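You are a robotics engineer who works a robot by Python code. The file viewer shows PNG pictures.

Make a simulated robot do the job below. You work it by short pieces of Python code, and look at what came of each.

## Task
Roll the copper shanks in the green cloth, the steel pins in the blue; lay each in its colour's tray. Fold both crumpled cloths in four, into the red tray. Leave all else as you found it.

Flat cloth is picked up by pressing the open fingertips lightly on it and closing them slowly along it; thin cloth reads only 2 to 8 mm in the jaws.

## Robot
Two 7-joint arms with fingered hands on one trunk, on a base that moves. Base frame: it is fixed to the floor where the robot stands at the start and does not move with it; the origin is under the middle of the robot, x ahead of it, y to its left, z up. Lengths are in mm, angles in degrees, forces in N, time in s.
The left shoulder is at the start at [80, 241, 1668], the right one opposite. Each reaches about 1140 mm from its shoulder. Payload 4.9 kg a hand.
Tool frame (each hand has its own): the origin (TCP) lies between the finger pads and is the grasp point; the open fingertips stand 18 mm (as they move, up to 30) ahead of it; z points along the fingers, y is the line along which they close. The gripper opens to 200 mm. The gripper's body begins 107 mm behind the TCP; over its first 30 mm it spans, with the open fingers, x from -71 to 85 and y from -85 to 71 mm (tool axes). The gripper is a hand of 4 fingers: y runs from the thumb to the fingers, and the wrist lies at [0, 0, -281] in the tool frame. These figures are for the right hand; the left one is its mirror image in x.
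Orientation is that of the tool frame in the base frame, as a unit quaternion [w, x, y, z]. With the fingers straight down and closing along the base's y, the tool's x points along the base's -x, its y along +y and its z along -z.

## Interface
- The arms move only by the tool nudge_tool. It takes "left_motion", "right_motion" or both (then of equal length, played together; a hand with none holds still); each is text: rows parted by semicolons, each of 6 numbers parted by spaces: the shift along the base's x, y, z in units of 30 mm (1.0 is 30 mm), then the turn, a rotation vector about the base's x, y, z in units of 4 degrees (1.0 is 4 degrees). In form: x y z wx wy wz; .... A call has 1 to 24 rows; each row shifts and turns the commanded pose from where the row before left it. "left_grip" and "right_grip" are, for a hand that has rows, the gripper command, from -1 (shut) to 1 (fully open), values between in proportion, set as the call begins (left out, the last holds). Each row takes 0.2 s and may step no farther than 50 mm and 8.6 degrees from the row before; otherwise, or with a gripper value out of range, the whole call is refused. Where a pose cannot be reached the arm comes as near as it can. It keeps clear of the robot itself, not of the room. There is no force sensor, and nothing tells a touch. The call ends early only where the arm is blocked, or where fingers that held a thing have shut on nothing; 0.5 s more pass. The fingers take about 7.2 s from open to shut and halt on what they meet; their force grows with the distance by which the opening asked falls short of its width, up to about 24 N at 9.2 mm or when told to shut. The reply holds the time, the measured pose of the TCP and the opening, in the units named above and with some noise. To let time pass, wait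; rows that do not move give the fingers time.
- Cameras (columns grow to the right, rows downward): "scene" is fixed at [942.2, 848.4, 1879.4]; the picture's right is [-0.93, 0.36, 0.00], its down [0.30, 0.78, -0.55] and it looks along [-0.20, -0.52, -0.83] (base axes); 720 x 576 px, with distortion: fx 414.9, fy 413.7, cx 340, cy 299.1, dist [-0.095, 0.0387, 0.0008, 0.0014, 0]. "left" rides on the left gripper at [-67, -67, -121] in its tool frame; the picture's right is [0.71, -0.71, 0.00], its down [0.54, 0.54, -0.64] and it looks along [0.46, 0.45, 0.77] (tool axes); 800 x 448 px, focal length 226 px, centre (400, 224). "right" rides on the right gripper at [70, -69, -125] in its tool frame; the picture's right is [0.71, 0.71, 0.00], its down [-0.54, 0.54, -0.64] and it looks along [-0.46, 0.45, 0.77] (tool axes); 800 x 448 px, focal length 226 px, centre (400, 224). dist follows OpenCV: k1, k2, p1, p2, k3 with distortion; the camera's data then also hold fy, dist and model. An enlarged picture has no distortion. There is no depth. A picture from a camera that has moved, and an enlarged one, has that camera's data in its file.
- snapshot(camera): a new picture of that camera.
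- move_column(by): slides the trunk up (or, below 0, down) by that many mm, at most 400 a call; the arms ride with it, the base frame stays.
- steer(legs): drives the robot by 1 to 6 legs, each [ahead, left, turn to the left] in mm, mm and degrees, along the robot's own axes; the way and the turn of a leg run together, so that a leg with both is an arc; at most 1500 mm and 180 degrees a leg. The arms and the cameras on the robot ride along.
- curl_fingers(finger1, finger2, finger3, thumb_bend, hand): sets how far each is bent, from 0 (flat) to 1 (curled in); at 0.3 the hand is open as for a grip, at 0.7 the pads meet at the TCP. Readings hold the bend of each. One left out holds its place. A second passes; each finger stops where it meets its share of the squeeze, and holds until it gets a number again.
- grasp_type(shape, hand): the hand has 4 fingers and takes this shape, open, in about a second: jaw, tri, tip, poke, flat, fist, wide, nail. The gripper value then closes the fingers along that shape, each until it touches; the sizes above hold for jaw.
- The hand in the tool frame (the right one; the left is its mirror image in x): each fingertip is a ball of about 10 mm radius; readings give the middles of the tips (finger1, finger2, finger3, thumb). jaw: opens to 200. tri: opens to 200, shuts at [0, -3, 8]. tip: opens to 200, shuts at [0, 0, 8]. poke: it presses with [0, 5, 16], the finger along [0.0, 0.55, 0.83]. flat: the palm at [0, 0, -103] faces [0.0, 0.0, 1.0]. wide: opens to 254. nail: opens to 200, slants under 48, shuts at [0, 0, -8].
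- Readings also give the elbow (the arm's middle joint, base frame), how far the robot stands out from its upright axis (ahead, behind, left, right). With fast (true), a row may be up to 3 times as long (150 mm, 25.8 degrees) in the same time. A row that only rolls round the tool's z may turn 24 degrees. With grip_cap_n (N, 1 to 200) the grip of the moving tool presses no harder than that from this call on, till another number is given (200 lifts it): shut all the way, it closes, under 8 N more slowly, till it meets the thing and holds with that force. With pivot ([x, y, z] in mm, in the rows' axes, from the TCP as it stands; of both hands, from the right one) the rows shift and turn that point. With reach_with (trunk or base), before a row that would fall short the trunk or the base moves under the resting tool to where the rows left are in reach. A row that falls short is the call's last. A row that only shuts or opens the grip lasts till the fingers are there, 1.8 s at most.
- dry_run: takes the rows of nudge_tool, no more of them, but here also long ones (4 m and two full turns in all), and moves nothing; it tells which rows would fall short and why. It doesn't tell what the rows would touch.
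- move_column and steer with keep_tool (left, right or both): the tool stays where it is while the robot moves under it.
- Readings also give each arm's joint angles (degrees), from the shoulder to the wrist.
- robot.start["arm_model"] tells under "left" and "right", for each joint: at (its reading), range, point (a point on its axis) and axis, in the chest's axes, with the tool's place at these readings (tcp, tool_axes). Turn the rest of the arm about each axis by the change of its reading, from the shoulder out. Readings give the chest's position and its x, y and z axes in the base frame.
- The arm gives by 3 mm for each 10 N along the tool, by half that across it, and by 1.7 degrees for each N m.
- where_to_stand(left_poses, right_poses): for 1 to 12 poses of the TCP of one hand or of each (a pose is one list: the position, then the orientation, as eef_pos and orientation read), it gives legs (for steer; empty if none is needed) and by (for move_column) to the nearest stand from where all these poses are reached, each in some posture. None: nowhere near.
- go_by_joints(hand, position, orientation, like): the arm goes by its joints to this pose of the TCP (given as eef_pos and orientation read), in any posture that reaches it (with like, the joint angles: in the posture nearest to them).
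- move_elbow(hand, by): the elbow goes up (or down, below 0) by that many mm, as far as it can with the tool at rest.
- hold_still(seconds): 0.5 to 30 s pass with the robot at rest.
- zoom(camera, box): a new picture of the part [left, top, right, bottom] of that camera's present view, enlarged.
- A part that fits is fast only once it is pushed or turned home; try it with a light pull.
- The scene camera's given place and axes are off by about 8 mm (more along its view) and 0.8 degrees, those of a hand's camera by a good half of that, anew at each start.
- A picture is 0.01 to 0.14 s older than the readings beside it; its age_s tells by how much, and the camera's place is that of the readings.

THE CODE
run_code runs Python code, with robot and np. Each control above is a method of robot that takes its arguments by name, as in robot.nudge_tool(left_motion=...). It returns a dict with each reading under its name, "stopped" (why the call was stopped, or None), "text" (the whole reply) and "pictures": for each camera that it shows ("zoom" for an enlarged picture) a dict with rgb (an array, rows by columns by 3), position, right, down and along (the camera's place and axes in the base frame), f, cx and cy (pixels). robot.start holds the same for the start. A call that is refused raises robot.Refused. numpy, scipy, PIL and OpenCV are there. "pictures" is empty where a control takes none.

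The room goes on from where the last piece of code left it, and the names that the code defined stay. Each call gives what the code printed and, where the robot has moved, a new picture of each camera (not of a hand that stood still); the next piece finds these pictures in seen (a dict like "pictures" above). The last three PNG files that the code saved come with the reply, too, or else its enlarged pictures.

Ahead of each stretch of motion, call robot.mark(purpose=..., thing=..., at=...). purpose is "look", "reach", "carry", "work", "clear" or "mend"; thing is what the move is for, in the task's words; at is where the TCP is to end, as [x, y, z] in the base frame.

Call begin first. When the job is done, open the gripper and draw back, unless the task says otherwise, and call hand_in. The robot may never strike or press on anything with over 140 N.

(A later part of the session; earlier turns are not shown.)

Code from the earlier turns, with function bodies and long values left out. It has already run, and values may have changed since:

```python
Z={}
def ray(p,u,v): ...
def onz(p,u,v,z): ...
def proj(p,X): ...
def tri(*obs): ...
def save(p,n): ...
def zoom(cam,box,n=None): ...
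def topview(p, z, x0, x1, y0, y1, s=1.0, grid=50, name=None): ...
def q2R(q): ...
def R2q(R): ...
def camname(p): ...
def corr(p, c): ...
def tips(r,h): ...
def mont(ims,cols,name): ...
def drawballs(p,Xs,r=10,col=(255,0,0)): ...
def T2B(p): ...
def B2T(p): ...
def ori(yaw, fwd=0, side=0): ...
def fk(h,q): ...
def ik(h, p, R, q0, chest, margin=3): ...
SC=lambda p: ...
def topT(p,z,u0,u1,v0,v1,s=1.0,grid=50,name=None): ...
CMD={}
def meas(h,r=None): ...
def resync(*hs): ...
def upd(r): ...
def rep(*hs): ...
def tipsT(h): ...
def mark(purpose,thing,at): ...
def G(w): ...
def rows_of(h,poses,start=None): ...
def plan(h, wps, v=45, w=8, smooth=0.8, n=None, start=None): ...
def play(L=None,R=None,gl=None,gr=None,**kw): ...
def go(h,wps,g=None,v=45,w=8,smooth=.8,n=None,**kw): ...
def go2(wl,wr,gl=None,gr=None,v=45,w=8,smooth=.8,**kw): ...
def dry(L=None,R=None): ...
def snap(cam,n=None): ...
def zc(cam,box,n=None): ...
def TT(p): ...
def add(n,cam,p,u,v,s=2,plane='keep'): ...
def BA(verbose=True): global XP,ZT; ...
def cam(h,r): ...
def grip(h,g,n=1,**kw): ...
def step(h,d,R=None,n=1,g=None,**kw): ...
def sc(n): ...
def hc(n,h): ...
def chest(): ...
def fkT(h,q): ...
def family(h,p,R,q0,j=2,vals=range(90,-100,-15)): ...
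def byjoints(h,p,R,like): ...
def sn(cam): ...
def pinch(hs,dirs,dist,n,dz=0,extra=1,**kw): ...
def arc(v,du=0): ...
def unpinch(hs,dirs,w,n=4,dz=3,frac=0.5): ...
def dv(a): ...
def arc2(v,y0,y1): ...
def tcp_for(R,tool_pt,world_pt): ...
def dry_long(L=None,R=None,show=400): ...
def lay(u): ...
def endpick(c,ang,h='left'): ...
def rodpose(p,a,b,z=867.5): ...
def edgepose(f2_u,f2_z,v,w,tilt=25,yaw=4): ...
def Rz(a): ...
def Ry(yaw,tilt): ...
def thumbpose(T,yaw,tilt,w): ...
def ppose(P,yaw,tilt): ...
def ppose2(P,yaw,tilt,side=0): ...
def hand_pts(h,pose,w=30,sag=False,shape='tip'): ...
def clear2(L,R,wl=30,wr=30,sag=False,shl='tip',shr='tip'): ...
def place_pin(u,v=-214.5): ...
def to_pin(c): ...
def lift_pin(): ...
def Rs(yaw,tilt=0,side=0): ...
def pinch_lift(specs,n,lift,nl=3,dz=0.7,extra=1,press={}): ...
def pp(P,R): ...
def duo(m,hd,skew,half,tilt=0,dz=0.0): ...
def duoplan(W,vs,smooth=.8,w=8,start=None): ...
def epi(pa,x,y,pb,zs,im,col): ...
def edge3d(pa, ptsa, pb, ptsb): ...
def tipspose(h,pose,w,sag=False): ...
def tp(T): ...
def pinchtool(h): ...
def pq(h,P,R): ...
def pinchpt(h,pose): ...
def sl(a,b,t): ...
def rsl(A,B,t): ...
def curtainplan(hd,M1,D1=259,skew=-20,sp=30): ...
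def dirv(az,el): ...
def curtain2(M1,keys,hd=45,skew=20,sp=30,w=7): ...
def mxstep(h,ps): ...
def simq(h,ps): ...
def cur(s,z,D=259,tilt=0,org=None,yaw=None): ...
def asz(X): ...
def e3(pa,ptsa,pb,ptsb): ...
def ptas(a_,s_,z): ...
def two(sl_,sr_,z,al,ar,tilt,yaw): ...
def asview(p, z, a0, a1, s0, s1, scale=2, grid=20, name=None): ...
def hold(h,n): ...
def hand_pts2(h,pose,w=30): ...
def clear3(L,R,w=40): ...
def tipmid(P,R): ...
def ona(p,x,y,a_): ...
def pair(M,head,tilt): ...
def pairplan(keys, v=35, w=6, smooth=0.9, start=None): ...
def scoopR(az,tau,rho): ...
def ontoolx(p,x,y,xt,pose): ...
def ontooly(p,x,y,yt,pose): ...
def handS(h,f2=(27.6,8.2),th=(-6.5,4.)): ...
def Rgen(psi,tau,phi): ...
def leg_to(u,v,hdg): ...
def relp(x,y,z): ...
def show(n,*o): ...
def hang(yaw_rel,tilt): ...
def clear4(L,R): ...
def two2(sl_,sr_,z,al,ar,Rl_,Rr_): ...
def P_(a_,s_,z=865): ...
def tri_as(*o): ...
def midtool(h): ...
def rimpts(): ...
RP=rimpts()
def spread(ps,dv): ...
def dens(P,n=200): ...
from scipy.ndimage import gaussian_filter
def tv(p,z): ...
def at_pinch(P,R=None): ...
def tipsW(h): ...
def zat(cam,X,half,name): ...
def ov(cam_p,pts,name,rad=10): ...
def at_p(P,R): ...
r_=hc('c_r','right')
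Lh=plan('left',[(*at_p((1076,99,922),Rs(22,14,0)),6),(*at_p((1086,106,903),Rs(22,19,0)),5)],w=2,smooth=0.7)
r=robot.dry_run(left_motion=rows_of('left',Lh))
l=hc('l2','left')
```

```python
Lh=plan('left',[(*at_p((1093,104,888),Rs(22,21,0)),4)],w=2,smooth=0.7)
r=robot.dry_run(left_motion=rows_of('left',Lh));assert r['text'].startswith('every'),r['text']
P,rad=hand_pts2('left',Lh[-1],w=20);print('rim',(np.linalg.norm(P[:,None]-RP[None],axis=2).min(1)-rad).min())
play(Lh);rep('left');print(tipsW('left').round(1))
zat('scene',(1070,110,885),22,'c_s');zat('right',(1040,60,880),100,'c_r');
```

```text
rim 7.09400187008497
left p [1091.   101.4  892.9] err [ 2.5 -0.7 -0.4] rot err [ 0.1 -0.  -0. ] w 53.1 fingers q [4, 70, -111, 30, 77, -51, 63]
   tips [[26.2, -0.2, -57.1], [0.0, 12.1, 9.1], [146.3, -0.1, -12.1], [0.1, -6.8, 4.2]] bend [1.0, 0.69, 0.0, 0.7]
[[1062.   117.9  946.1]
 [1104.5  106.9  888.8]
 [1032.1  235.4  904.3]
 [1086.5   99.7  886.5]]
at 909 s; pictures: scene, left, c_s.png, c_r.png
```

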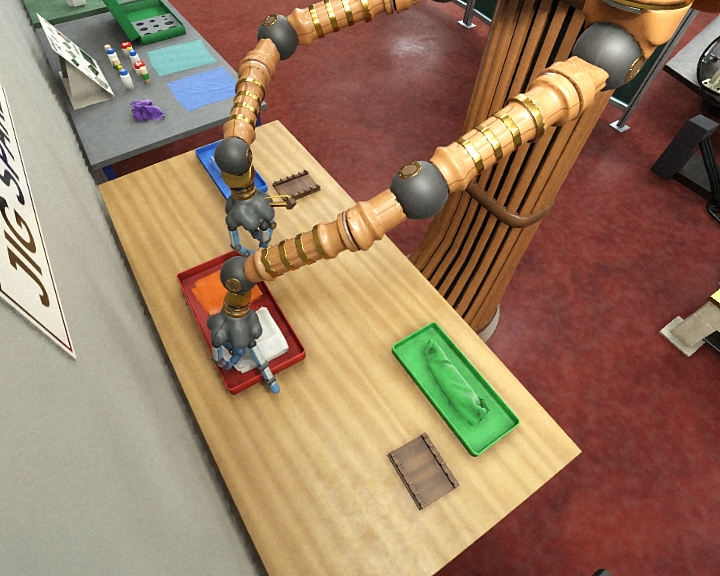

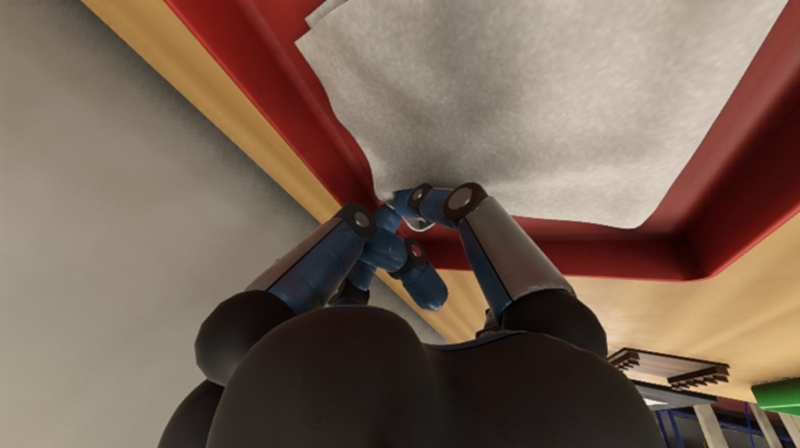

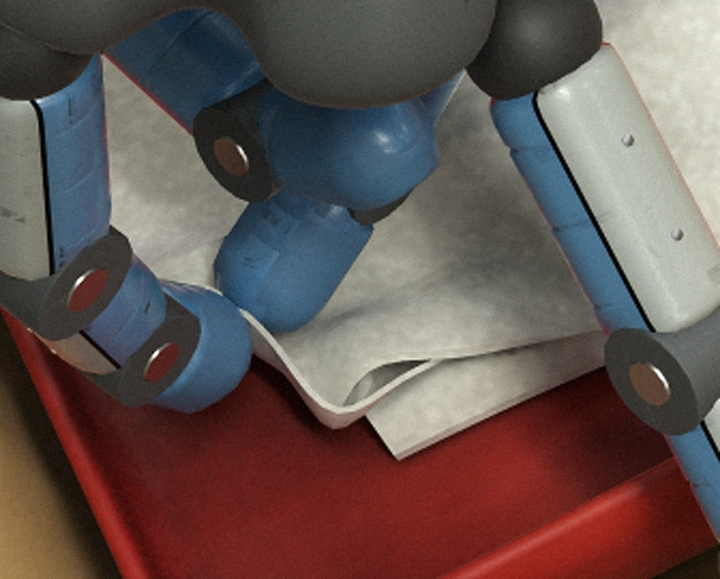

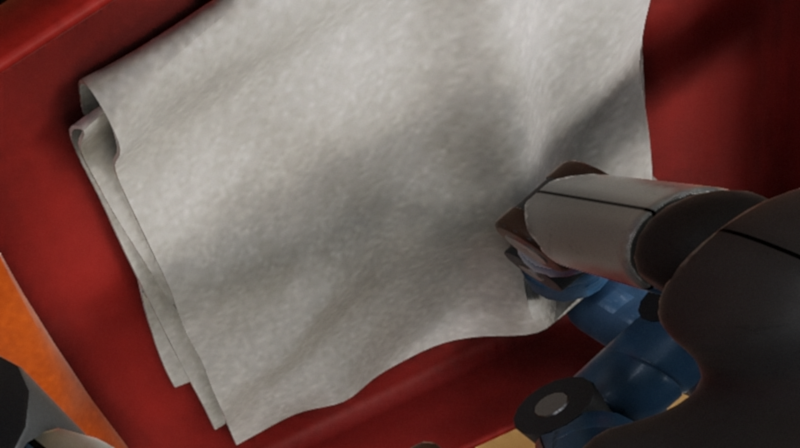

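```python
Lh=plan('left',[(*at_p((1089,108,888),Rs(22,21,0)),4)],w=2,smooth=0.5)
play(Lh)
mark('clear','white cloth in the red tray',(1060,112,965))
upd(robot.curl_fingers(finger2=0.65,hand='left'))
rep('left');print(tipsW('left').round(1))
Lh=plan('left',[(*at_p((1090,108,908),Rs(22,21,0)),6),(*at_p((1066,112,958),Rs(22,21,0)),16)],w=2,smooth=0.7)
play(Lh);rep('left')
zat('scene',(1040,80,885),42,'c_s');zat('right',(1020,60,880),110,'c_r');
```

```text
left p [1086.6  105.6  892.9] err [ 2.1 -0.6 -0.4] rot err [ 0.1 -0.  -0. ] w 52.7 fingers q [6, 71, -112, 34, 75, -51, 65]
   tips [[26.2, -0.2, -57.1], [-0.2, 18.3, 8.8], [146.3, -0.1, -12.1], [0.8, -5.6, 5.1]] bend [1.0, 0.66, 0.0, 0.7]
[[1057.7  122.1  946.1]
 [1105.5  113.   891.3]
 [1027.7  239.6  904.3]
 [1083.2  105.   886.1]]
left p [1062.8  109.8  962.4] err [ 1.3 -0.3 -0.9] rot err [ 0.1 -0.  -0. ] w 52.7 fingers q [15, 80, -116, 56, 73, -55, 77]
   tips [[26.2, -0.2, -57.1], [-0.3, 22.1, 8.5], [146.3, -0.1, -12.1], [0.8, -5.6, 5.1]] bend [1.0, 0.65, 0.0, 0.7]
at 915 s; pictures: scene, left, c_s.png, c_r.png
```

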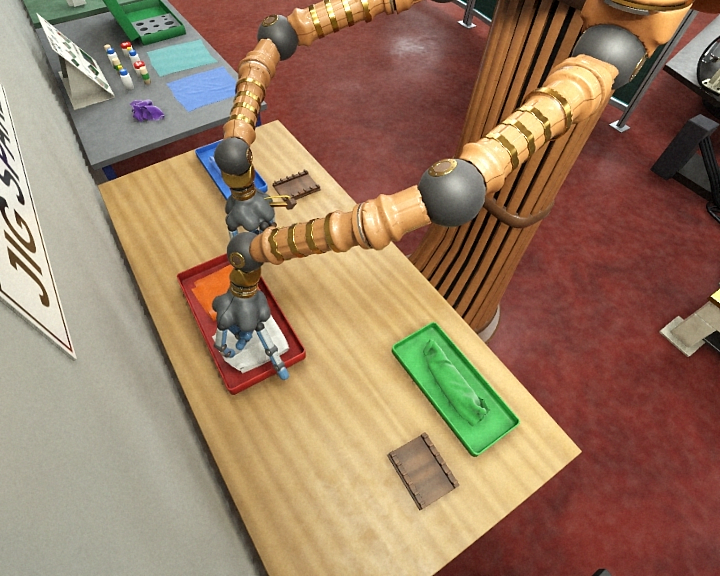

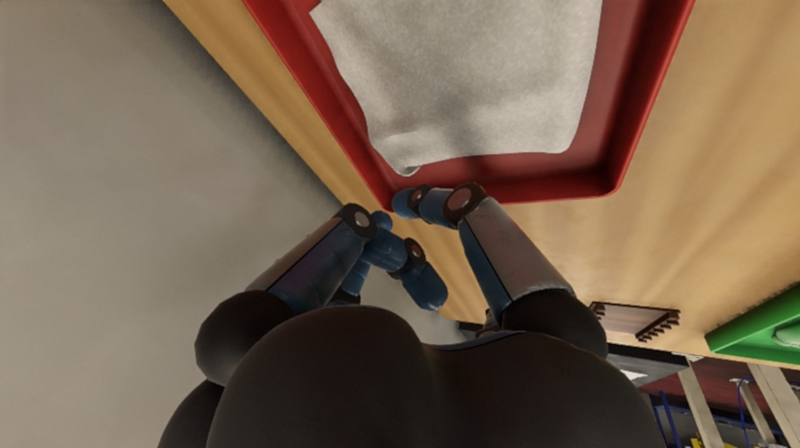

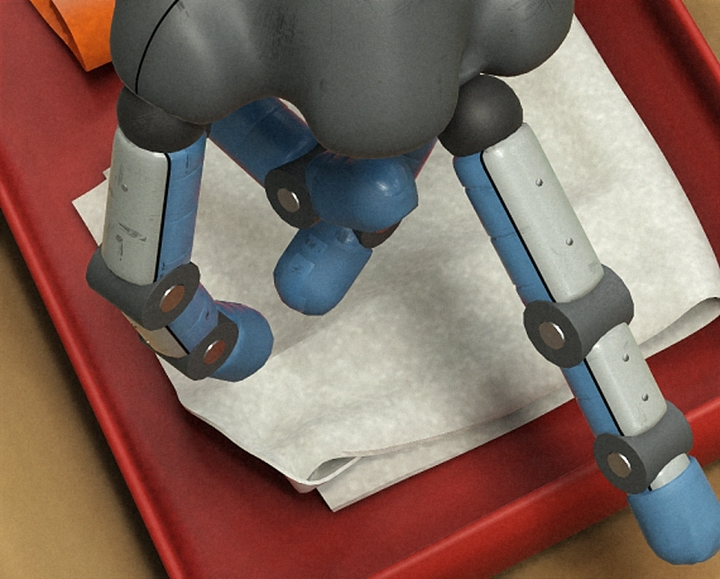

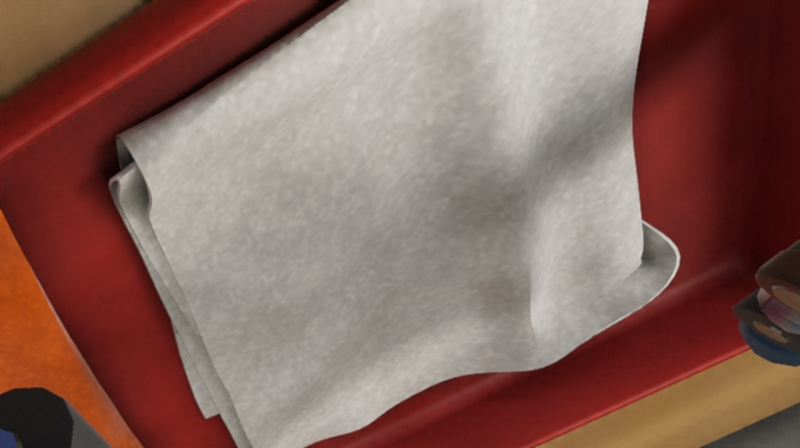

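```python
zoom('left',(300,0,600,200),'st_l');zat('right',(1020,60,880),125,'st_r');zat('scene',(1070,100,885),26,'st_s')
cams=[hc('st_r','right'),hc('st_l','left'),sc('st_s')]
def tv(p,z):
    g=topview(p,z,920,1120,-25,145,s=2,grid=0).astype(np.float32).mean(2)
    return gaussian_filter(g,1.0)-gaussian_filter(g,5)
zs=np.arange(866,910,1.0)
for (i,j) in((0,1),):
    C=[]
    for z in zs:
        a=tv(cams[i],z);b=tv(cams[j],z)
        C.append(gaussian_filter(a*b,8)/np.sqrt(gaussian_filter(a*a,8)*gaussian_filter(b*b,8)+1e-6))
    C=np.array(C);H=zs[C.argmax(0)];Q=C.max(0)
    vs=list(range(125,-10,-10));print('v   ',' '.join('%8d'%x for x in vs))
    for u_ in range(1095,930,-12):
        print('%4d'%u_,' '.join('%3d(%.1f)'%(H[int((1120-u_)*2),int((145-v_)*2)],Q[int((1120-u_)*2),int((145-v_)*2)]) for v_ in vs))
```

```text
v         125      115      105       95       85       75       65       55       45       35       25       15        5       -5
1095 899(0.6) 897(0.8) 894(0.9) 894(0.9) 888(0.4) 876(0.7) 873(0.8) 873(0.9) 873(0.9) 875(0.9) 874(0.8) 872(0.8) 871(0.8) 872(0.7)
1083 901(0.6) 899(0.6) 895(0.4) 888(0.4) 870(0.5) 878(0.4) 874(0.4) 909(0.3) 909(0.6) 909(0.6) 875(0.6) 875(0.6) 874(0.3) 901(0.3)
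1071 868(0.3) 881(0.3) 891(0.5) 891(0.5) 898(0.8) 899(0.5) 876(0.3) 875(0.5) 875(0.5) 875(0.5) 876(0.6) 879(0.6) 872(0.3) 895(0.1)
1059 866(0.2) 904(0.3) 905(0.6) 892(0.5) 900(0.8) 900(0.7) 877(0.3) 876(0.3) 876(0.4) 878(0.4) 878(0.5) 877(0.3) 876(0.3) 898(0.2)
1047 901(0.2) 909(0.2) 909(0.4) 896(0.4) 903(0.7) 905(0.5) 908(0.4) 894(0.2) 878(0.4) 878(0.5) 877(0.6) 890(0.2) 888(0.4) 908(0.3)
1035 909(0.5) 909(0.4) 909(0.4) 867(0.3) 907(0.6) 909(0.2) 878(0.2) 878(0.3) 883(0.2) 876(0.3) 887(0.2) 906(0.1) 906(0.2) 909(0.0)
1023 900(0.6) 909(0.7) 909(0.7) 909(0.3) 890(0.4) 909(0.5) 879(0.2) 877(0.4) 877(0.4) 875(0.3) 890(0.1) 902(0.5) 902(0.2) 887(0.0)
1011 894(0.9) 895(0.9) 905(0.6) 886(0.4) 895(0.3) 881(0.2) 898(0.3) 882(0.3) 907(0.3) 909(0.1) 883(0.3) 884(0.2) 905(0.1) 908(0.0)
 999 894(1.0) 894(0.9) 901(0.5) 887(0.5) 901(0.5) 908(0.3) 904(0.2) 886(0.1) 878(0.3) 906(0.2) 890(0.3) 885(0.1) 887(0.0) 905(0.0)
 987 896(1.0) 896(0.9) 901(0.4) 890(0.4) 906(0.6) 909(0.5) 906(0.3) 866(0.1) 905(0.2) 871(0.2) 909(0.3) 894(0.0) 895(0.0) 909(0.0)
 975 899(0.7) 900(0.7) 905(0.4) 895(0.3) 903(0.5) 905(0.5) 896(0.3) 891(0.2) 874(0.2) 896(0.2) 890(0.1) 890(0.0) 904(0.0) 906(0.0)
 963 878(0.1) 885(0.3) 866(0.3) 867(0.1) 901(0.4) 899(0.4) 907(0.2) 891(0.2) 882(0.2) 907(0.2) 909(0.1) 900(0.0) 909(0.0) 866(0.0)
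 951 879(0.0) 882(0.0) 880(0.0) 909(0.2) 901(0.4) 885(0.4) 877(0.6) 878(0.3) 905(0.3) 905(0.3) 888(0.0) 907(0.0) 909(0.0) 866(0.0)
 939 873(0.0) 874(-0.0) 909(0.0) 907(0.3) 894(0.3) 877(0.6) 877(0.9) 878(0.5) 866(0.2) 905(0.0) 908(0.0) 903(0.0) 866(0.0) 866(0.0)
at 915 s; pictures: st_l.png, st_r.png, st_s.png
```

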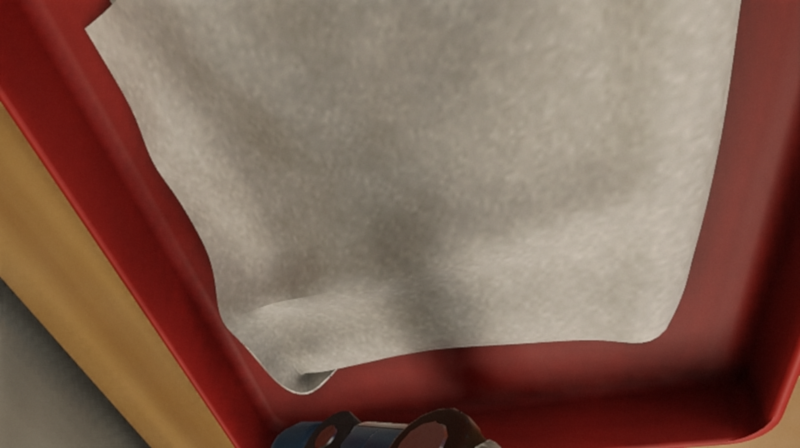

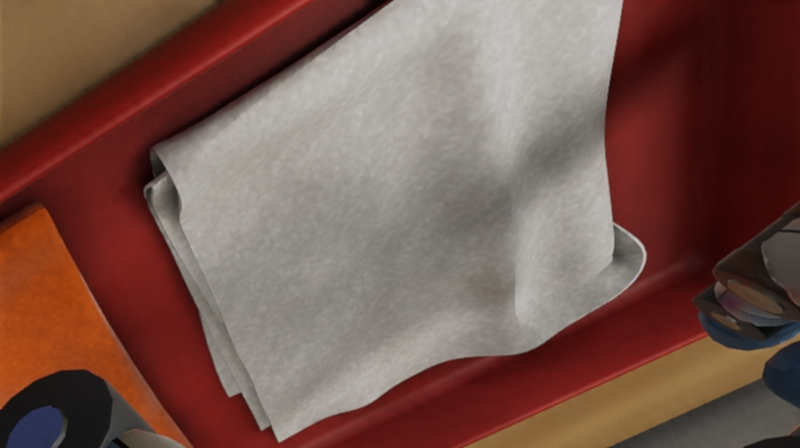

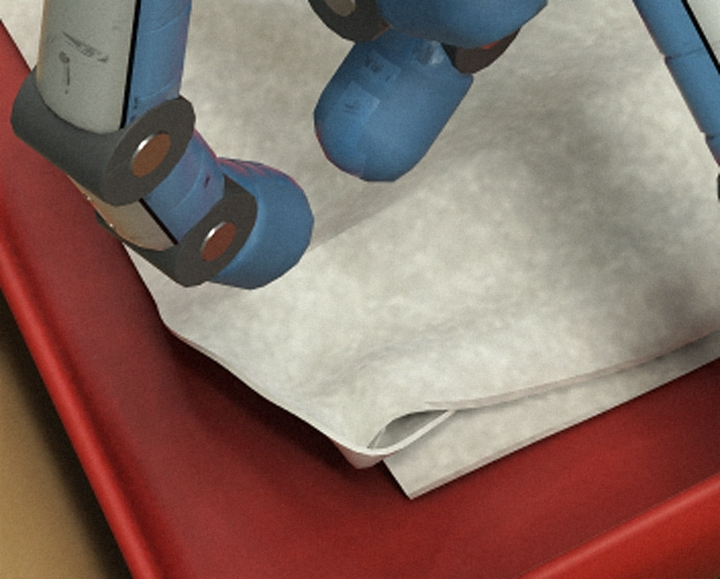

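```python
A,B,S=cams
print('C',tri((A,279,441),(B,85,29)))
print('wave crest at edge',tri((A,525,352),(B,225,325),(S,165,325)))
print('flare tip',tri((A,646,258),(B,303,393),(S,370,456)))
print('vertex',tri((A,612,260),(B,300,374)))
er=dens([(279,441),(300,428),(340,414),(375,403),(410,380),(450,361),(490,356),(525,352),(560,334),(600,311),(635,285),(646,258),(640,238),(612,222)],400)
for q in [(130,105),(150,155),(185,210),(210,260),(217,305),(240,345),(270,378),(303,393),(325,385),(337,370)]:
    res=[tri((A,*e),(B,*q)) for e in er];i=int(np.argmin([t[1][0] for t in res]));print('far edge',q,res[i])
es=dens([(385,430),(420,408),(460,403),(540,388),(620,366),(720,330)],300)
for q in [(613,255),(610,210),(606,160),(604,120),(610,70),(620,20)]:
    res=[tri((A,*q),(S,*e)) for e in es];i=int(np.argmin([t[1][0] for t in res]));print('crease',q,res[i])
```

```text
C (array([1106.1,   -8.5,  870. ]), [0.2, 0.2])
wave crest at edge (array([1104.2,   88.8,  889.8]), [0.2, 1.0, 1.2])
flare tip (array([1084. ,  132.9,  890.6]), [1.3, 1.6, 1.0])
vertex (array([1086. ,  127.7,  882.3]), [1.2, 1.2])
far edge (130, 105) (array([1102.3,   12.7,  874.3]), [0.0, 0.0])
far edge (150, 155) (array([1103.8,   27.1,  876.2]), [0.0, 0.0])
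far edge (185, 210) (array([1100.6,   46.7,  878.3]), [0.0, 0.0])
far edge (210, 260) (array([1102.9,   67.3,  876.4]), [0.1, 0.1])
far edge (217, 305) (array([1107.1,   83.5,  882.2]), [0.1, 0.1])
far edge (240, 345) (array([1098.9,   97.6,  893.9]), [0.0, 0.0])
far edge (270, 378) (array([1090.3,  113.5,  899.1]), [0.0, 0.0])
far edge (303, 393) (array([1073.9,  118. ,  907.4]), [0.0, 0.0])
far edge (325, 385) (array([1051.5,   99.6,  929. ]), [0.0, 0.0])
far edge (337, 370) (array([1038.5,   84.6,  942.6]), [0.0, 0.0])
crease (613, 255) (array([1079.2,  127.1,  886. ]), [1.0, 1.0])
crease (610, 210) (array([1061.4,  129.4,  882.4]), [0.0, 0.0])
crease (606, 160) (array([1042.5,  132.9,  877.3]), [0.0, 0.0])
crease (604, 120) (array([1027.2,  134.9,  874.8]), [0.0, 0.0])
crease (610, 70) (array([1012.3,  137.9,  873.3]), [2.6, 2.6])
crease (620, 20) (array([1005.4,  141.1,  870.6]), [10.5, 10.5])
at 915 s; pictures: none, as the robot has not moved
```

```python
zat('right',(1015,60,880),135,'st_r');zat('scene',(1010,60,880),56,'st_s');zoom('left',(280,0,640,202),'st_l')
A,B,S=hc('st_r','right'),hc('st_l','left'),sc('st_s')
i1=topview(A,874,900,1130,-50,170,s=3,grid=25);i2=topview(S,874,900,1130,-50,170,s=3,grid=25)
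i3=topview(hc('wz_r','right'),874,900,1130,-50,170,s=3,grid=25);i4=topview(sc('wz_s'),874,900,1130,-50,170,s=3,grid=25)
mont([i1,i2,i3,i4],2,'cmp')
```

```text
at 915 s; pictures: st_s.png, st_l.png, cmp.png
```

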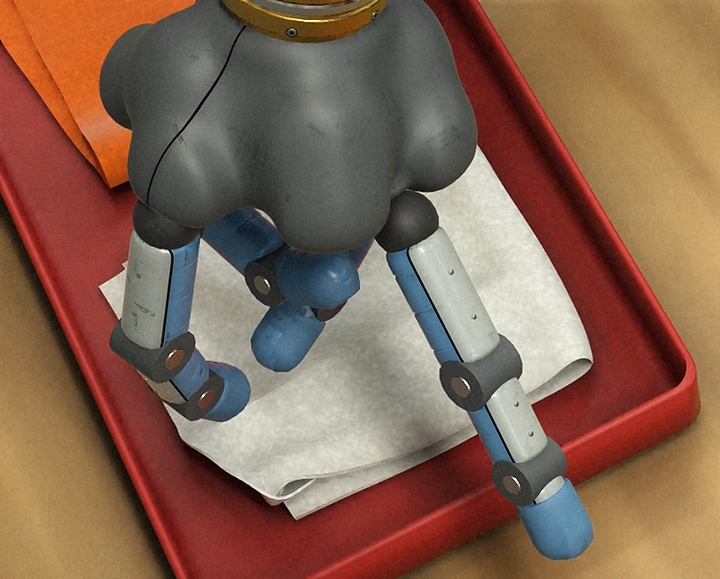

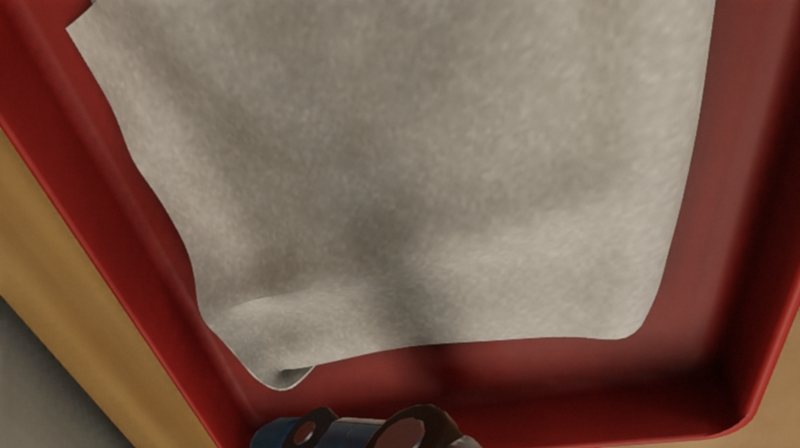

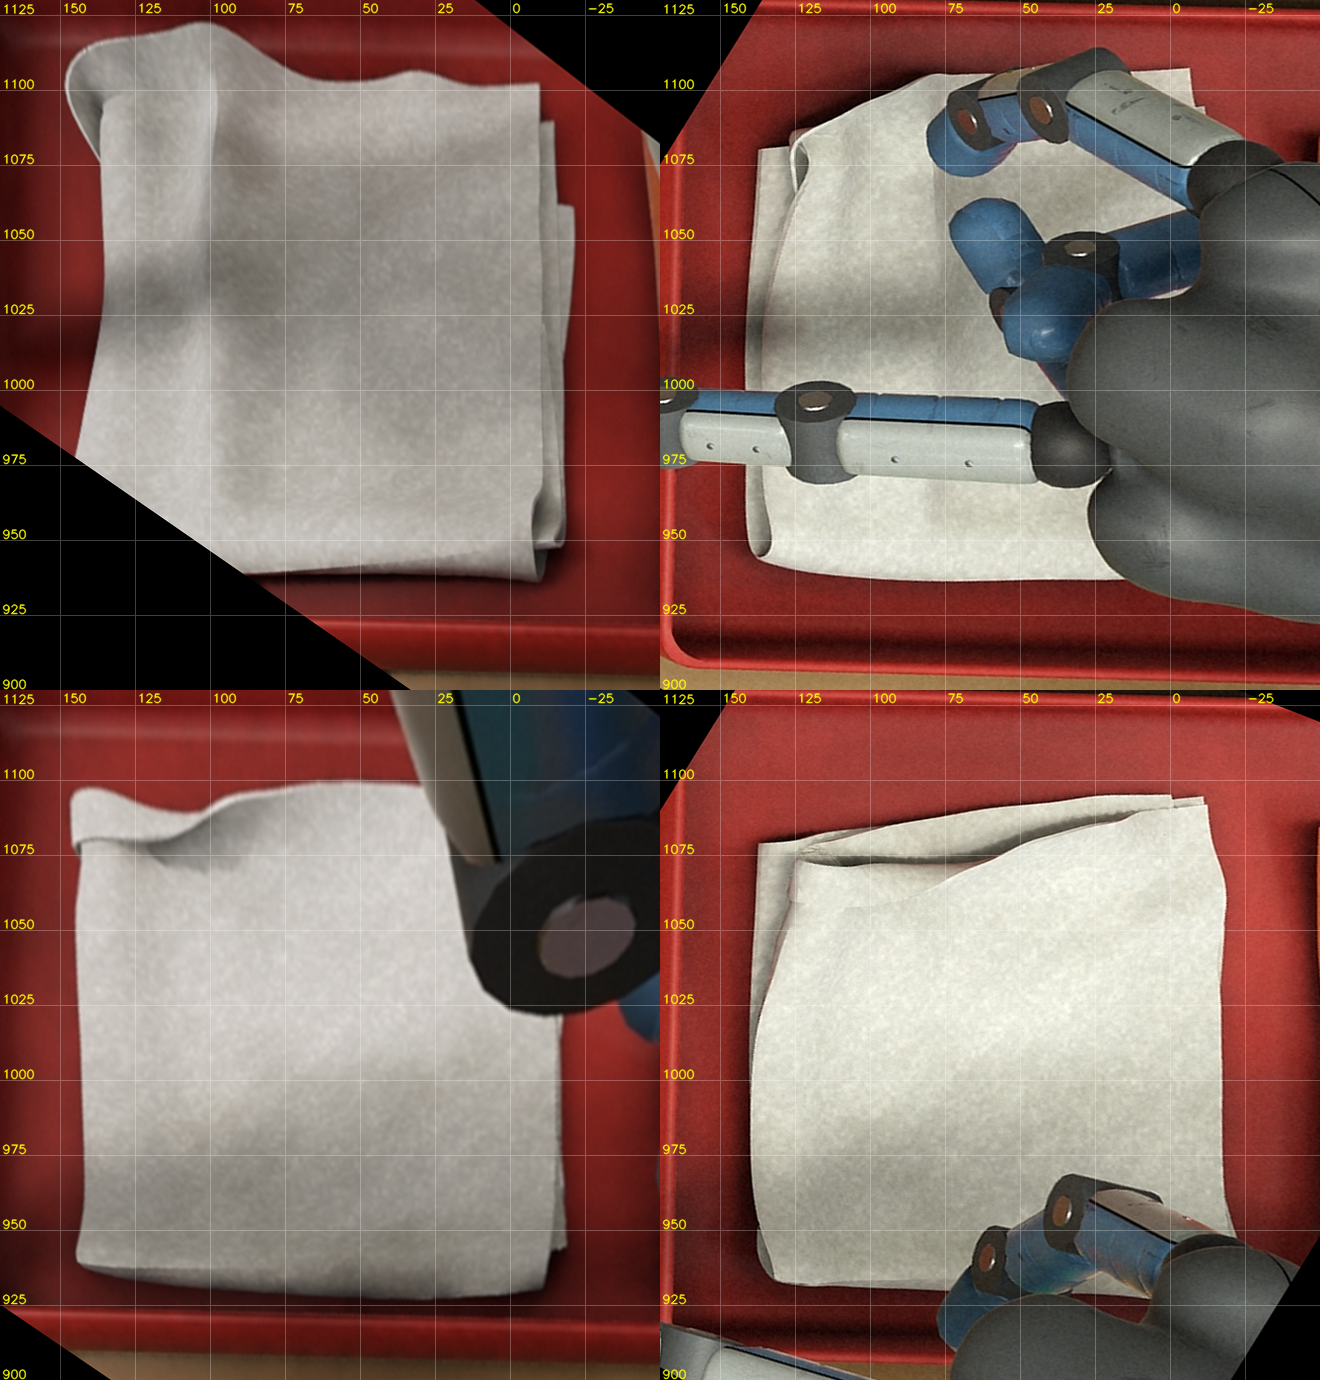

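```python
print('near-left loop',tri((B,640,330),(S,590,360)))
zat('right',(950,0,880),40,'e_r')
RD=Rs(80,3.3,0);PTd=np.array([0,1.5,6.6])
def at_d(P): return (np.array(P,float)-RD@PTd,RD)
D0=np.array([962,58,889.])
Lh=plan('left',[(*at_d(D0+[25,8,62]),20),(*at_d(D0+[0,0,22]),12)],w=7,smooth=1.0)
ex=[at_d(D0),at_d(D0+[-20,0,0]),at_d(D0+[-20,0,40])]
print(len(Lh),mxstep('left',Lh))
PR,rr=hand_pts2('right',CMD['right'],w=13)
for ps in Lh[::2]+ex:
    P,rad=hand_pts2('left',ps,w=36)
    d=(np.linalg.norm(P[:,None]-RP[None],axis=2).min(1)-rad).min()
    dh=(np.linalg.norm(P[:,None]-PR[None],axis=2)-rad[:,None]-rr[None]).min()
    print(ps[0].round(0),'rim',round(d),'other hand',round(dh),'low',round((P[:,2]-rad).min()))
r=robot.dry_run(left_motion=rows_of('left',Lh+ex));print(r['text'][:300])
```

```text
near-left loop (array([946. , 139.8, 881.2]), [0.6, 0.6])
15 (np.float64(11.2), np.float64(6.8))
[1058.  108.  963.] rim 68 other hand 82 low 934
[1045.  100.  962.] rim 70 other hand 74 low 934
[1028.   90.  961.] rim 56 other hand 74 low 935
[1011.   79.  959.] rim 62 other hand 82 low 935
[994.  69. 957.] rim 77 other hand 77 low 935
[980.  62. 946.] rim 62 other hand 69 low 924
[968.  58. 928.] rim 44 other hand 58 low 906
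[962.  56. 918.] rim 35 other hand 54 low 896
[962.  56. 896.] rim 33 other hand 58 low 874
[942.  56. 896.] rim 13 other hand 47 low 874
[942.  56. 936.] rim 25 other hand 41 low 914
every row is in reach
left fingertips at the last pose, as now bent (base frame): [[888.0, 239.0, 992.0], [913.0, 266.0, 929.0], [768.0, 239.0, 948.0], [914.0, 238.0, 930.0]]
at 915 s; pictures: scene, e_r.png
```

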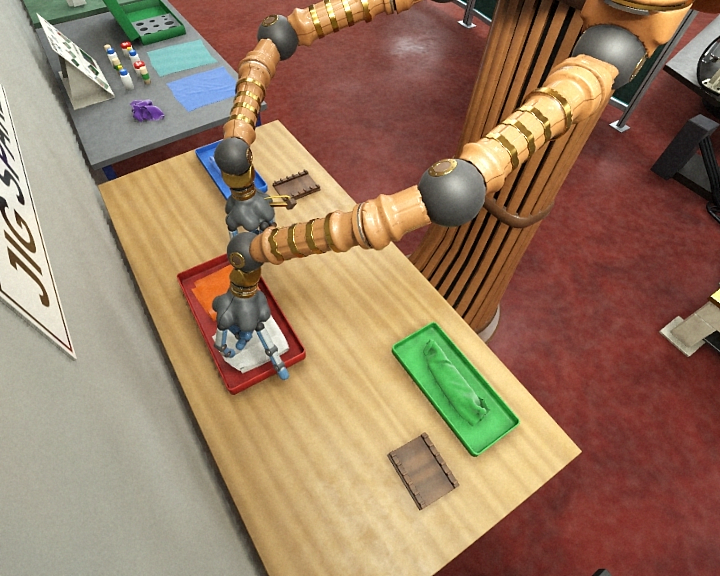

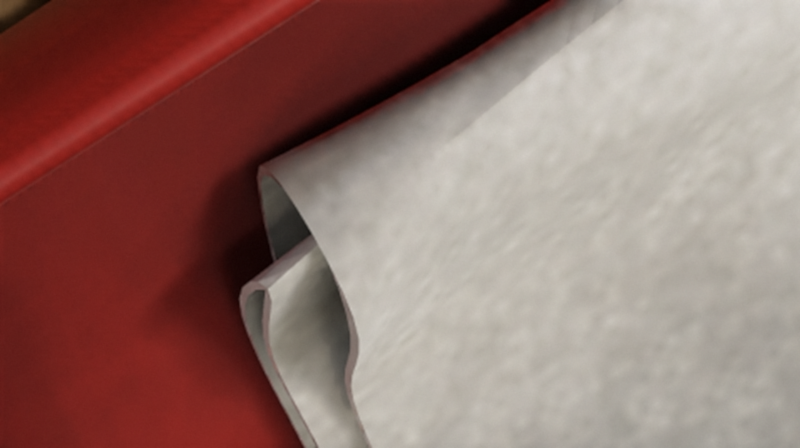

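```python
D0=np.array([960,58,887.])
Lh=plan('left',[(*at_d(D0+[25,8,62]),20),(*at_d(D0+[0,0,16]),12)],w=7,smooth=1.0)
mark('mend','top layer of the white cloth',at_d(D0+[-18,0,0])[0])
upd(robot.curl_fingers(finger2=0.62,thumb_bend=0.62,hand='left'))
play(Lh);rep('left');print(tipsW('left').round(1))
zat('left',(965,58,885),130,'d_l');zat('right',(975,50,880),95,'d_r');zat('scene',(985,70,880),42,'d_s');
```

```text
left p [961.2  55.3 909.7] err [ 1.6 -0.9  0.2] rot err [-0.   0.3 -0.1] w 54.0 fingers q [12, 73, -108, 52, 84, -68, 125]
   tips [[26.2, -0.2, -57.1], [-0.3, 29.7, 8.4], [146.3, -0.1, -12.1], [-0.1, -23.5, 2.1]] bend [1.0, 0.62, 0.0, 0.62]
[[935.1  56.4 966.8]
 [966.7  84.9 903. ]
 [817.1  80.  922.5]
 [957.2  32.3 906.3]]
at 920 s; pictures: scene, left, d_l.png, d_r.png, d_s.png
```

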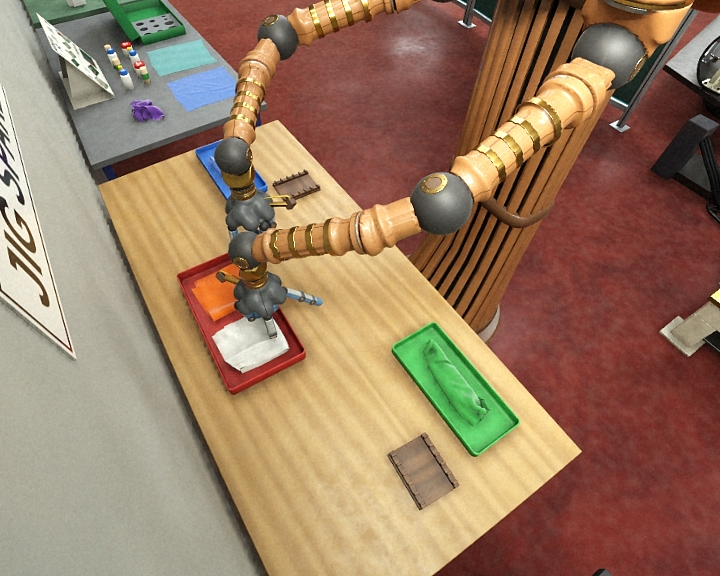

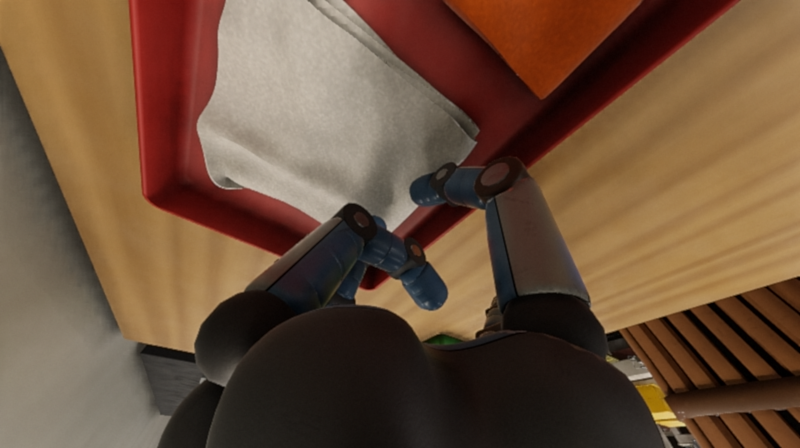

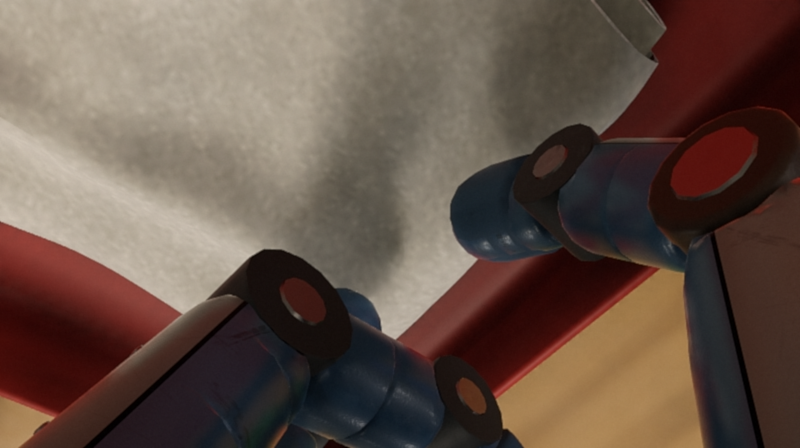

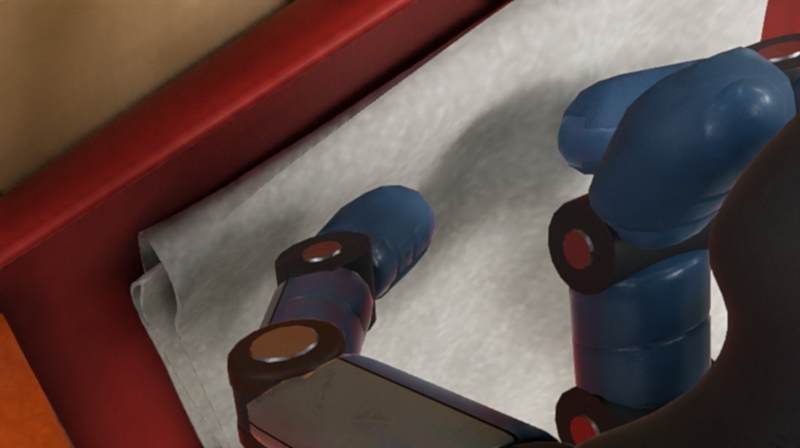

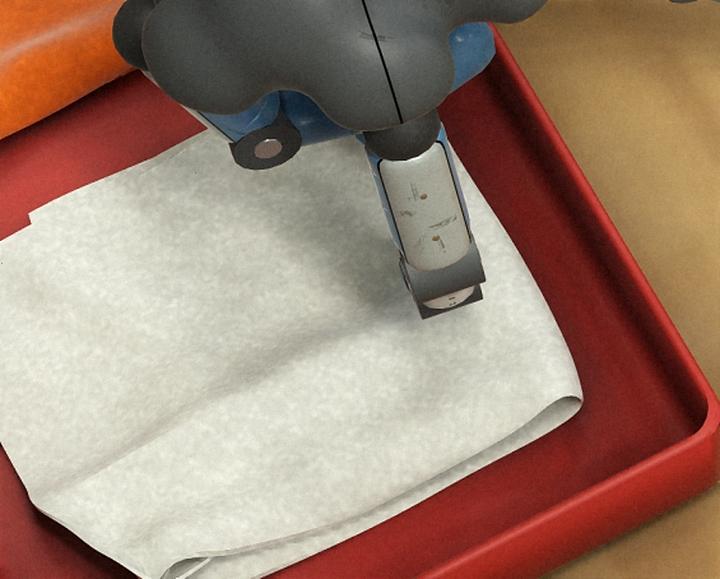

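```python
zat('left',(960,45,880),70,'d_l2');zat('right',(955,50,880),60,'d_r2')
cams=[hc('d_r2','right'),hc('d_l2','left'),hc('st_r','right'),hc('st_l','left'),sc('d_s')]
def tv(p,z):
    g=np.log(topview(p,z,930,1010,-10,120,s=3,grid=0).astype(np.float32).mean(2)+5)
    return np.clip(gaussian_filter(g,1.2)-gaussian_filter(g,3.5),-.02,.02)
zs=np.arange(868,896,1.0)
for (i,j) in((0,1),(2,3),(0,4)):
    C=[]
    for z in zs:
        a=tv(cams[i],z);b=tv(cams[j],z)
        C.append(gaussian_filter(a*b,12)/np.sqrt(gaussian_filter(a*a,12)*gaussian_filter(b*b,12)+1e-12))
    C=np.array(C);H=zs[C.argmax(0)];Q=C.max(0)
    vs=list(range(105,0,-10));print(i,j,'v',' '.join('%8d'%x for x in vs))
    for u_ in range(990,940,-7):
        print('%5d'%u_,' '.join('%3d(%.1f)'%(H[int((1010-u_)*3),int((120-v_)*3)],Q[int((1010-u_)*3),int((120-v_)*3)]) for v_ in vs))
```

```text
0 1 v      105       95       85       75       65       55       45       35       25       15        5
  990 878(0.1) 874(0.4) 872(0.2) 868(0.1) 875(0.1) 875(0.1) 880(0.1) 868(0.4) 871(0.5) 874(0.6) 877(0.0)
  983 895(0.1) 872(0.4) 873(0.0) 880(0.2) 885(0.1) 893(0.1) 891(0.1) 876(0.2) 874(0.4) 876(0.5) 879(0.5)
  976 885(0.2) 887(0.1) 868(0.1) 880(0.2) 889(0.3) 872(0.1) 891(0.2) 894(0.2) 875(0.2) 878(0.4) 882(0.5)
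  969 876(0.1) 869(0.1) 888(0.2) 880(0.2) 889(0.3) 874(0.2) 885(0.1) 870(0.1) 870(0.1) 891(0.2) 884(0.4)
  962 868(0.1) 894(0.1) 894(0.2) 880(0.3) 881(0.5) 874(0.2) 879(0.2) 879(0.2) 892(0.1) 891(0.2) 886(0.4)
  955 870(0.4) 872(0.2) 883(0.2) 883(0.4) 882(0.5) 891(0.2) 879(0.2) 887(0.3) 879(0.2) 872(0.3) 889(0.1)
  948 871(0.5) 874(0.5) 876(0.4) 875(0.2) 895(0.2) 891(0.1) 875(0.1) 887(0.2) 873(0.2) 895(0.3) 893(0.2)
  941 873(0.6) 875(0.5) 877(0.5) 877(0.5) 877(0.6) 891(0.2) 870(0.1) 885(0.2) 874(0.2) 895(0.3) 877(0.4)
2 3 v      105       95       85       75       65       55       45       35       25       15        5
  990 887(0.2) 889(0.1) 885(0.1) 886(0.2) 881(0.1) 886(0.1) 890(0.1) 871(0.2) 873(0.1) 892(0.0) 895(0.0)
  983 887(0.2) 892(0.1) 891(0.2) 886(0.2) 890(0.1) 868(0.1) 890(0.2) 888(0.2) 874(0.1) 895(0.0) 895(0.0)
  976 873(0.2) 876(0.2) 876(0.1) 893(0.1) 895(0.2) 895(0.1) 886(0.1) 883(0.1) 885(0.1) 892(0.0) 895(0.0)
  969 869(0.2) 870(0.2) 889(0.2) 894(0.2) 890(0.2) 892(0.1) 873(0.1) 875(0.2) 886(0.0) 892(0.0) 868(0.0)
  962 895(0.1) 870(0.1) 876(0.2) 889(0.2) 890(0.2) 891(0.2) 868(0.1) 873(0.1) 878(0.0) 894(0.0) 868(0.0)
  955 891(0.1) 877(0.3) 891(0.3) 895(0.2) 885(0.1) 871(0.1) 877(0.1) 882(0.1) 887(0.0) 891(0.0) 868(0.0)
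  948 877(0.1) 890(0.3) 891(0.2) 895(0.3) 875(0.3) 878(0.2) 891(0.1) 894(0.1) 895(0.0) 868(0.0) 868(0.0)
  941 895(0.1) 888(0.3) 875(0.6) 876(0.7) 876(0.7) 875(0.3) 892(0.0) 895(-0.0) 895(0.0) 868(0.0) 868(0.0)
0 4 v      105       95       85       75       65       55       45       35       25       15        5
  990 894(0.1) 894(0.2) 888(0.2) 879(0.3) 878(0.3) 875(0.3) 873(0.2) 876(0.2) 868(0.0) 870(0.1) 868(0.0)
  983 880(0.1) 894(0.1) 883(0.2) 879(0.2) 877(0.3) 885(0.2) 885(0.2) 876(0.2) 877(0.1) 868(0.1) 885(0.0)
  976 883(0.2) 874(0.2) 889(0.1) 875(0.2) 877(0.2) 877(0.1) 877(0.1) 874(0.2) 890(0.1) 894(0.2) 880(0.1)
  969 882(0.1) 894(0.2) 895(0.2) 881(0.2) 872(0.1) 883(0.1) 872(0.1) 869(0.2) 874(0.1) 880(0.2) 880(0.1)
  962 893(0.2) 883(0.2) 884(0.1) 877(0.1) 873(0.2) 872(0.3) 872(0.3) 869(0.2) 875(0.3) 874(0.1) 878(0.1)
  955 892(0.1) 883(0.1) 871(0.2) 871(0.1) 884(0.2) 873(0.1) 872(0.3) 878(0.1) 895(0.2) 873(0.1) 871(0.1)
  948 868(0.0) 868(0.1) 868(0.2) 868(0.2) 885(0.2) 876(0.3) 868(0.3) 875(0.2) 894(0.2) 872(0.3) 874(0.4)
  941 868(0.0) 873(0.0) 885(0.2) 878(0.6) 878(0.6) 877(0.6) 878(0.5) 878(0.4) 891(0.2) 872(0.2) 872(0.4)
at 920 s; pictures: d_l2.png, d_r2.png
```

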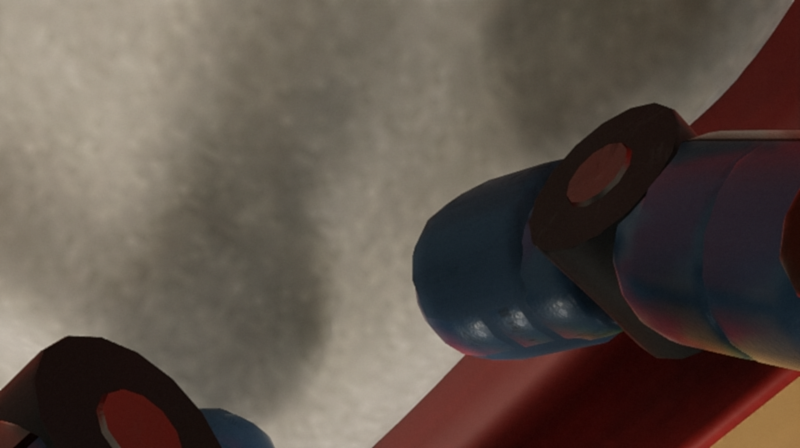

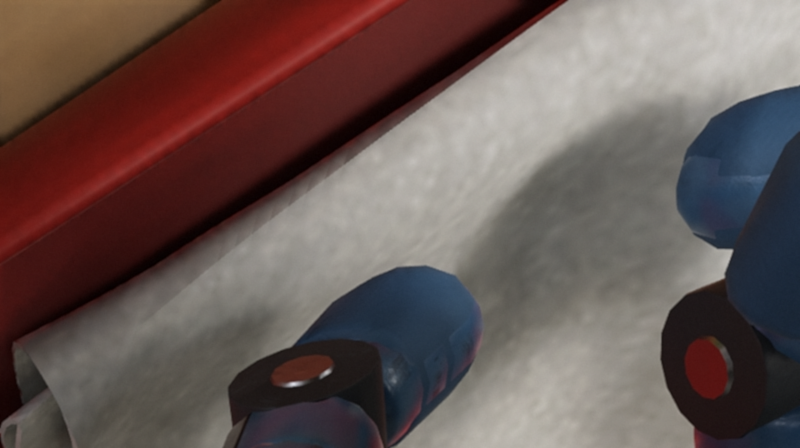

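```python
RD=Rs(80,6.8,0);PTd=np.array([0,3.1,5.25])
def at_d(P): return (np.array(P,float)-RD@PTd,RD)
D0=np.array([959,59,884.7])
Lh=plan('left',[(*at_d(D0),5),(*at_d(D0+[-17,0,0]),3.5)],w=2,smooth=0.5)
play(Lh);rep('left');print(tipsW('left').round(1))
zoom('left',(180,0,540,202),'d_l');zat('scene',(1015,60,880),56,'d_s');
i2=topview(sc('d_s'),874,900,1130,-50,170,s=3,grid=25,name='d_top')
```

```text
left p [942.8  54.5 890.1] err [ 1.5 -0.8  0.6] rot err [-0.3 -0.  -0.2] w 51.1 fingers q [12, 73, -111, 55, 81, -67, 130]
   tips [[26.2, -0.2, -57.1], [-0.3, 29.7, 8.4], [146.3, -0.1, -12.1], [0.0, -21.4, 0.5]] bend [1.0, 0.62, 0.0, 0.62]
[[915.8  52.6 946.8]
 [948.5  84.5 885.1]
 [798.5  78.9 901.9]
 [939.1  33.7 887.2]]
at 923 s; pictures: scene, left, d_l.png, d_s.png, d_top.png
```

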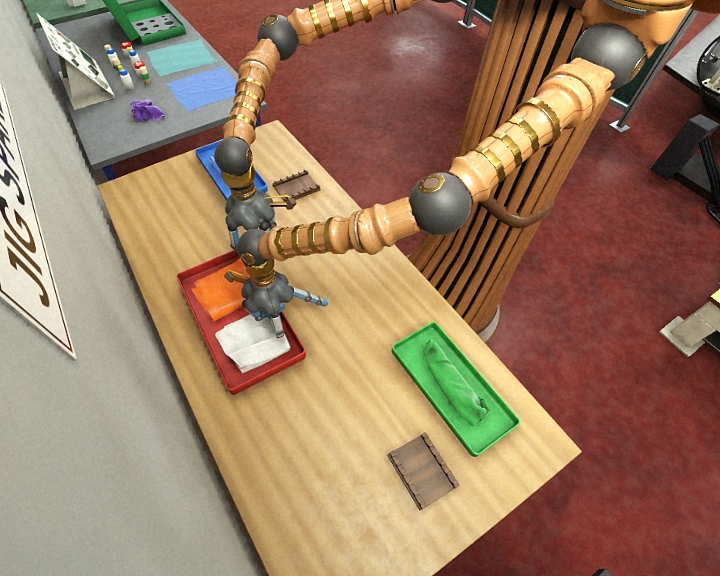

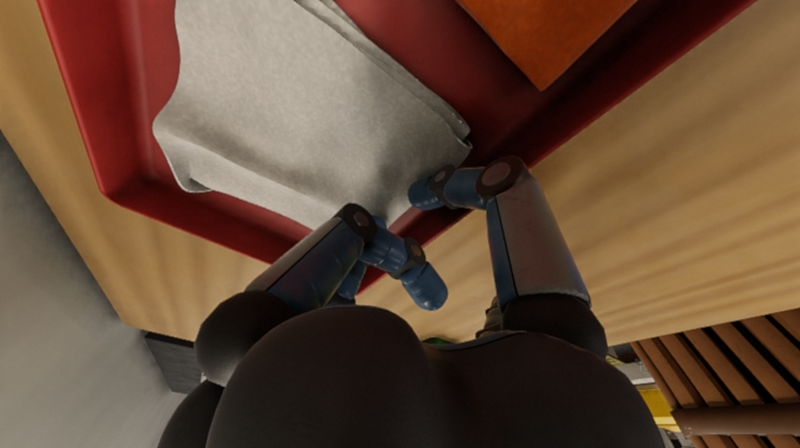

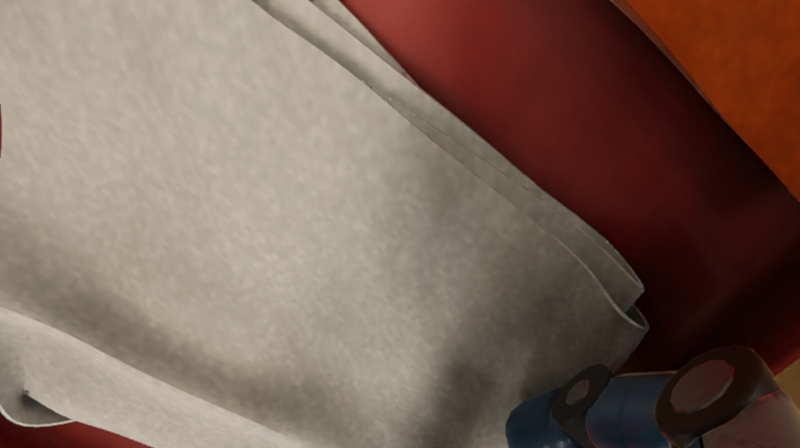

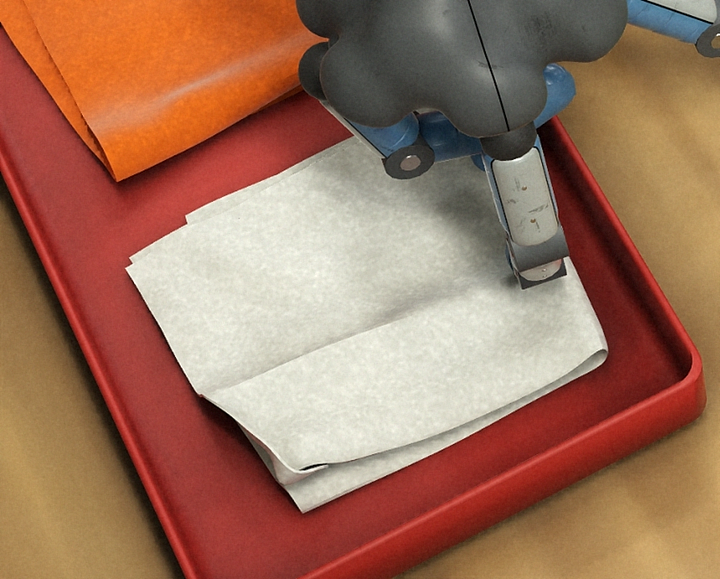

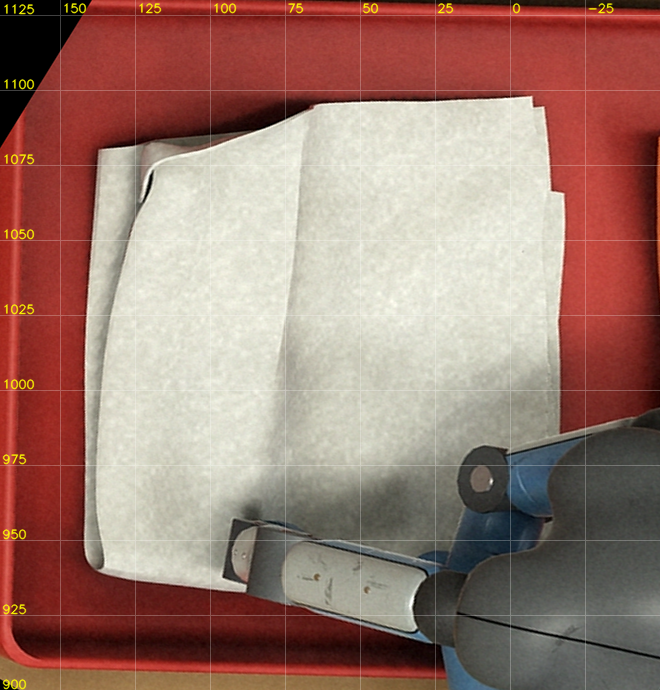

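```python
zoom('left',(130,40,350,230),'e_l');zat('scene',(1065,100,885),24,'e_s');zat('right',(1050,80,885),70,'e_r')
Z['l2']=seen['left'];l=hc('l2','left');S=sc('d_s')
print('crest',tri((l,153,126),(S,200,395)))
print('flare',tri((l,186,191),(S,295,471)))
```

```text
crest (array([1093.1,   80.3,  897.8]), [1.5, 1.5])
flare (array([1076.4,  129. ,  895.2]), [1.1, 1.1])
at 923 s; pictures: e_l.png, e_s.png, e_r.png
```

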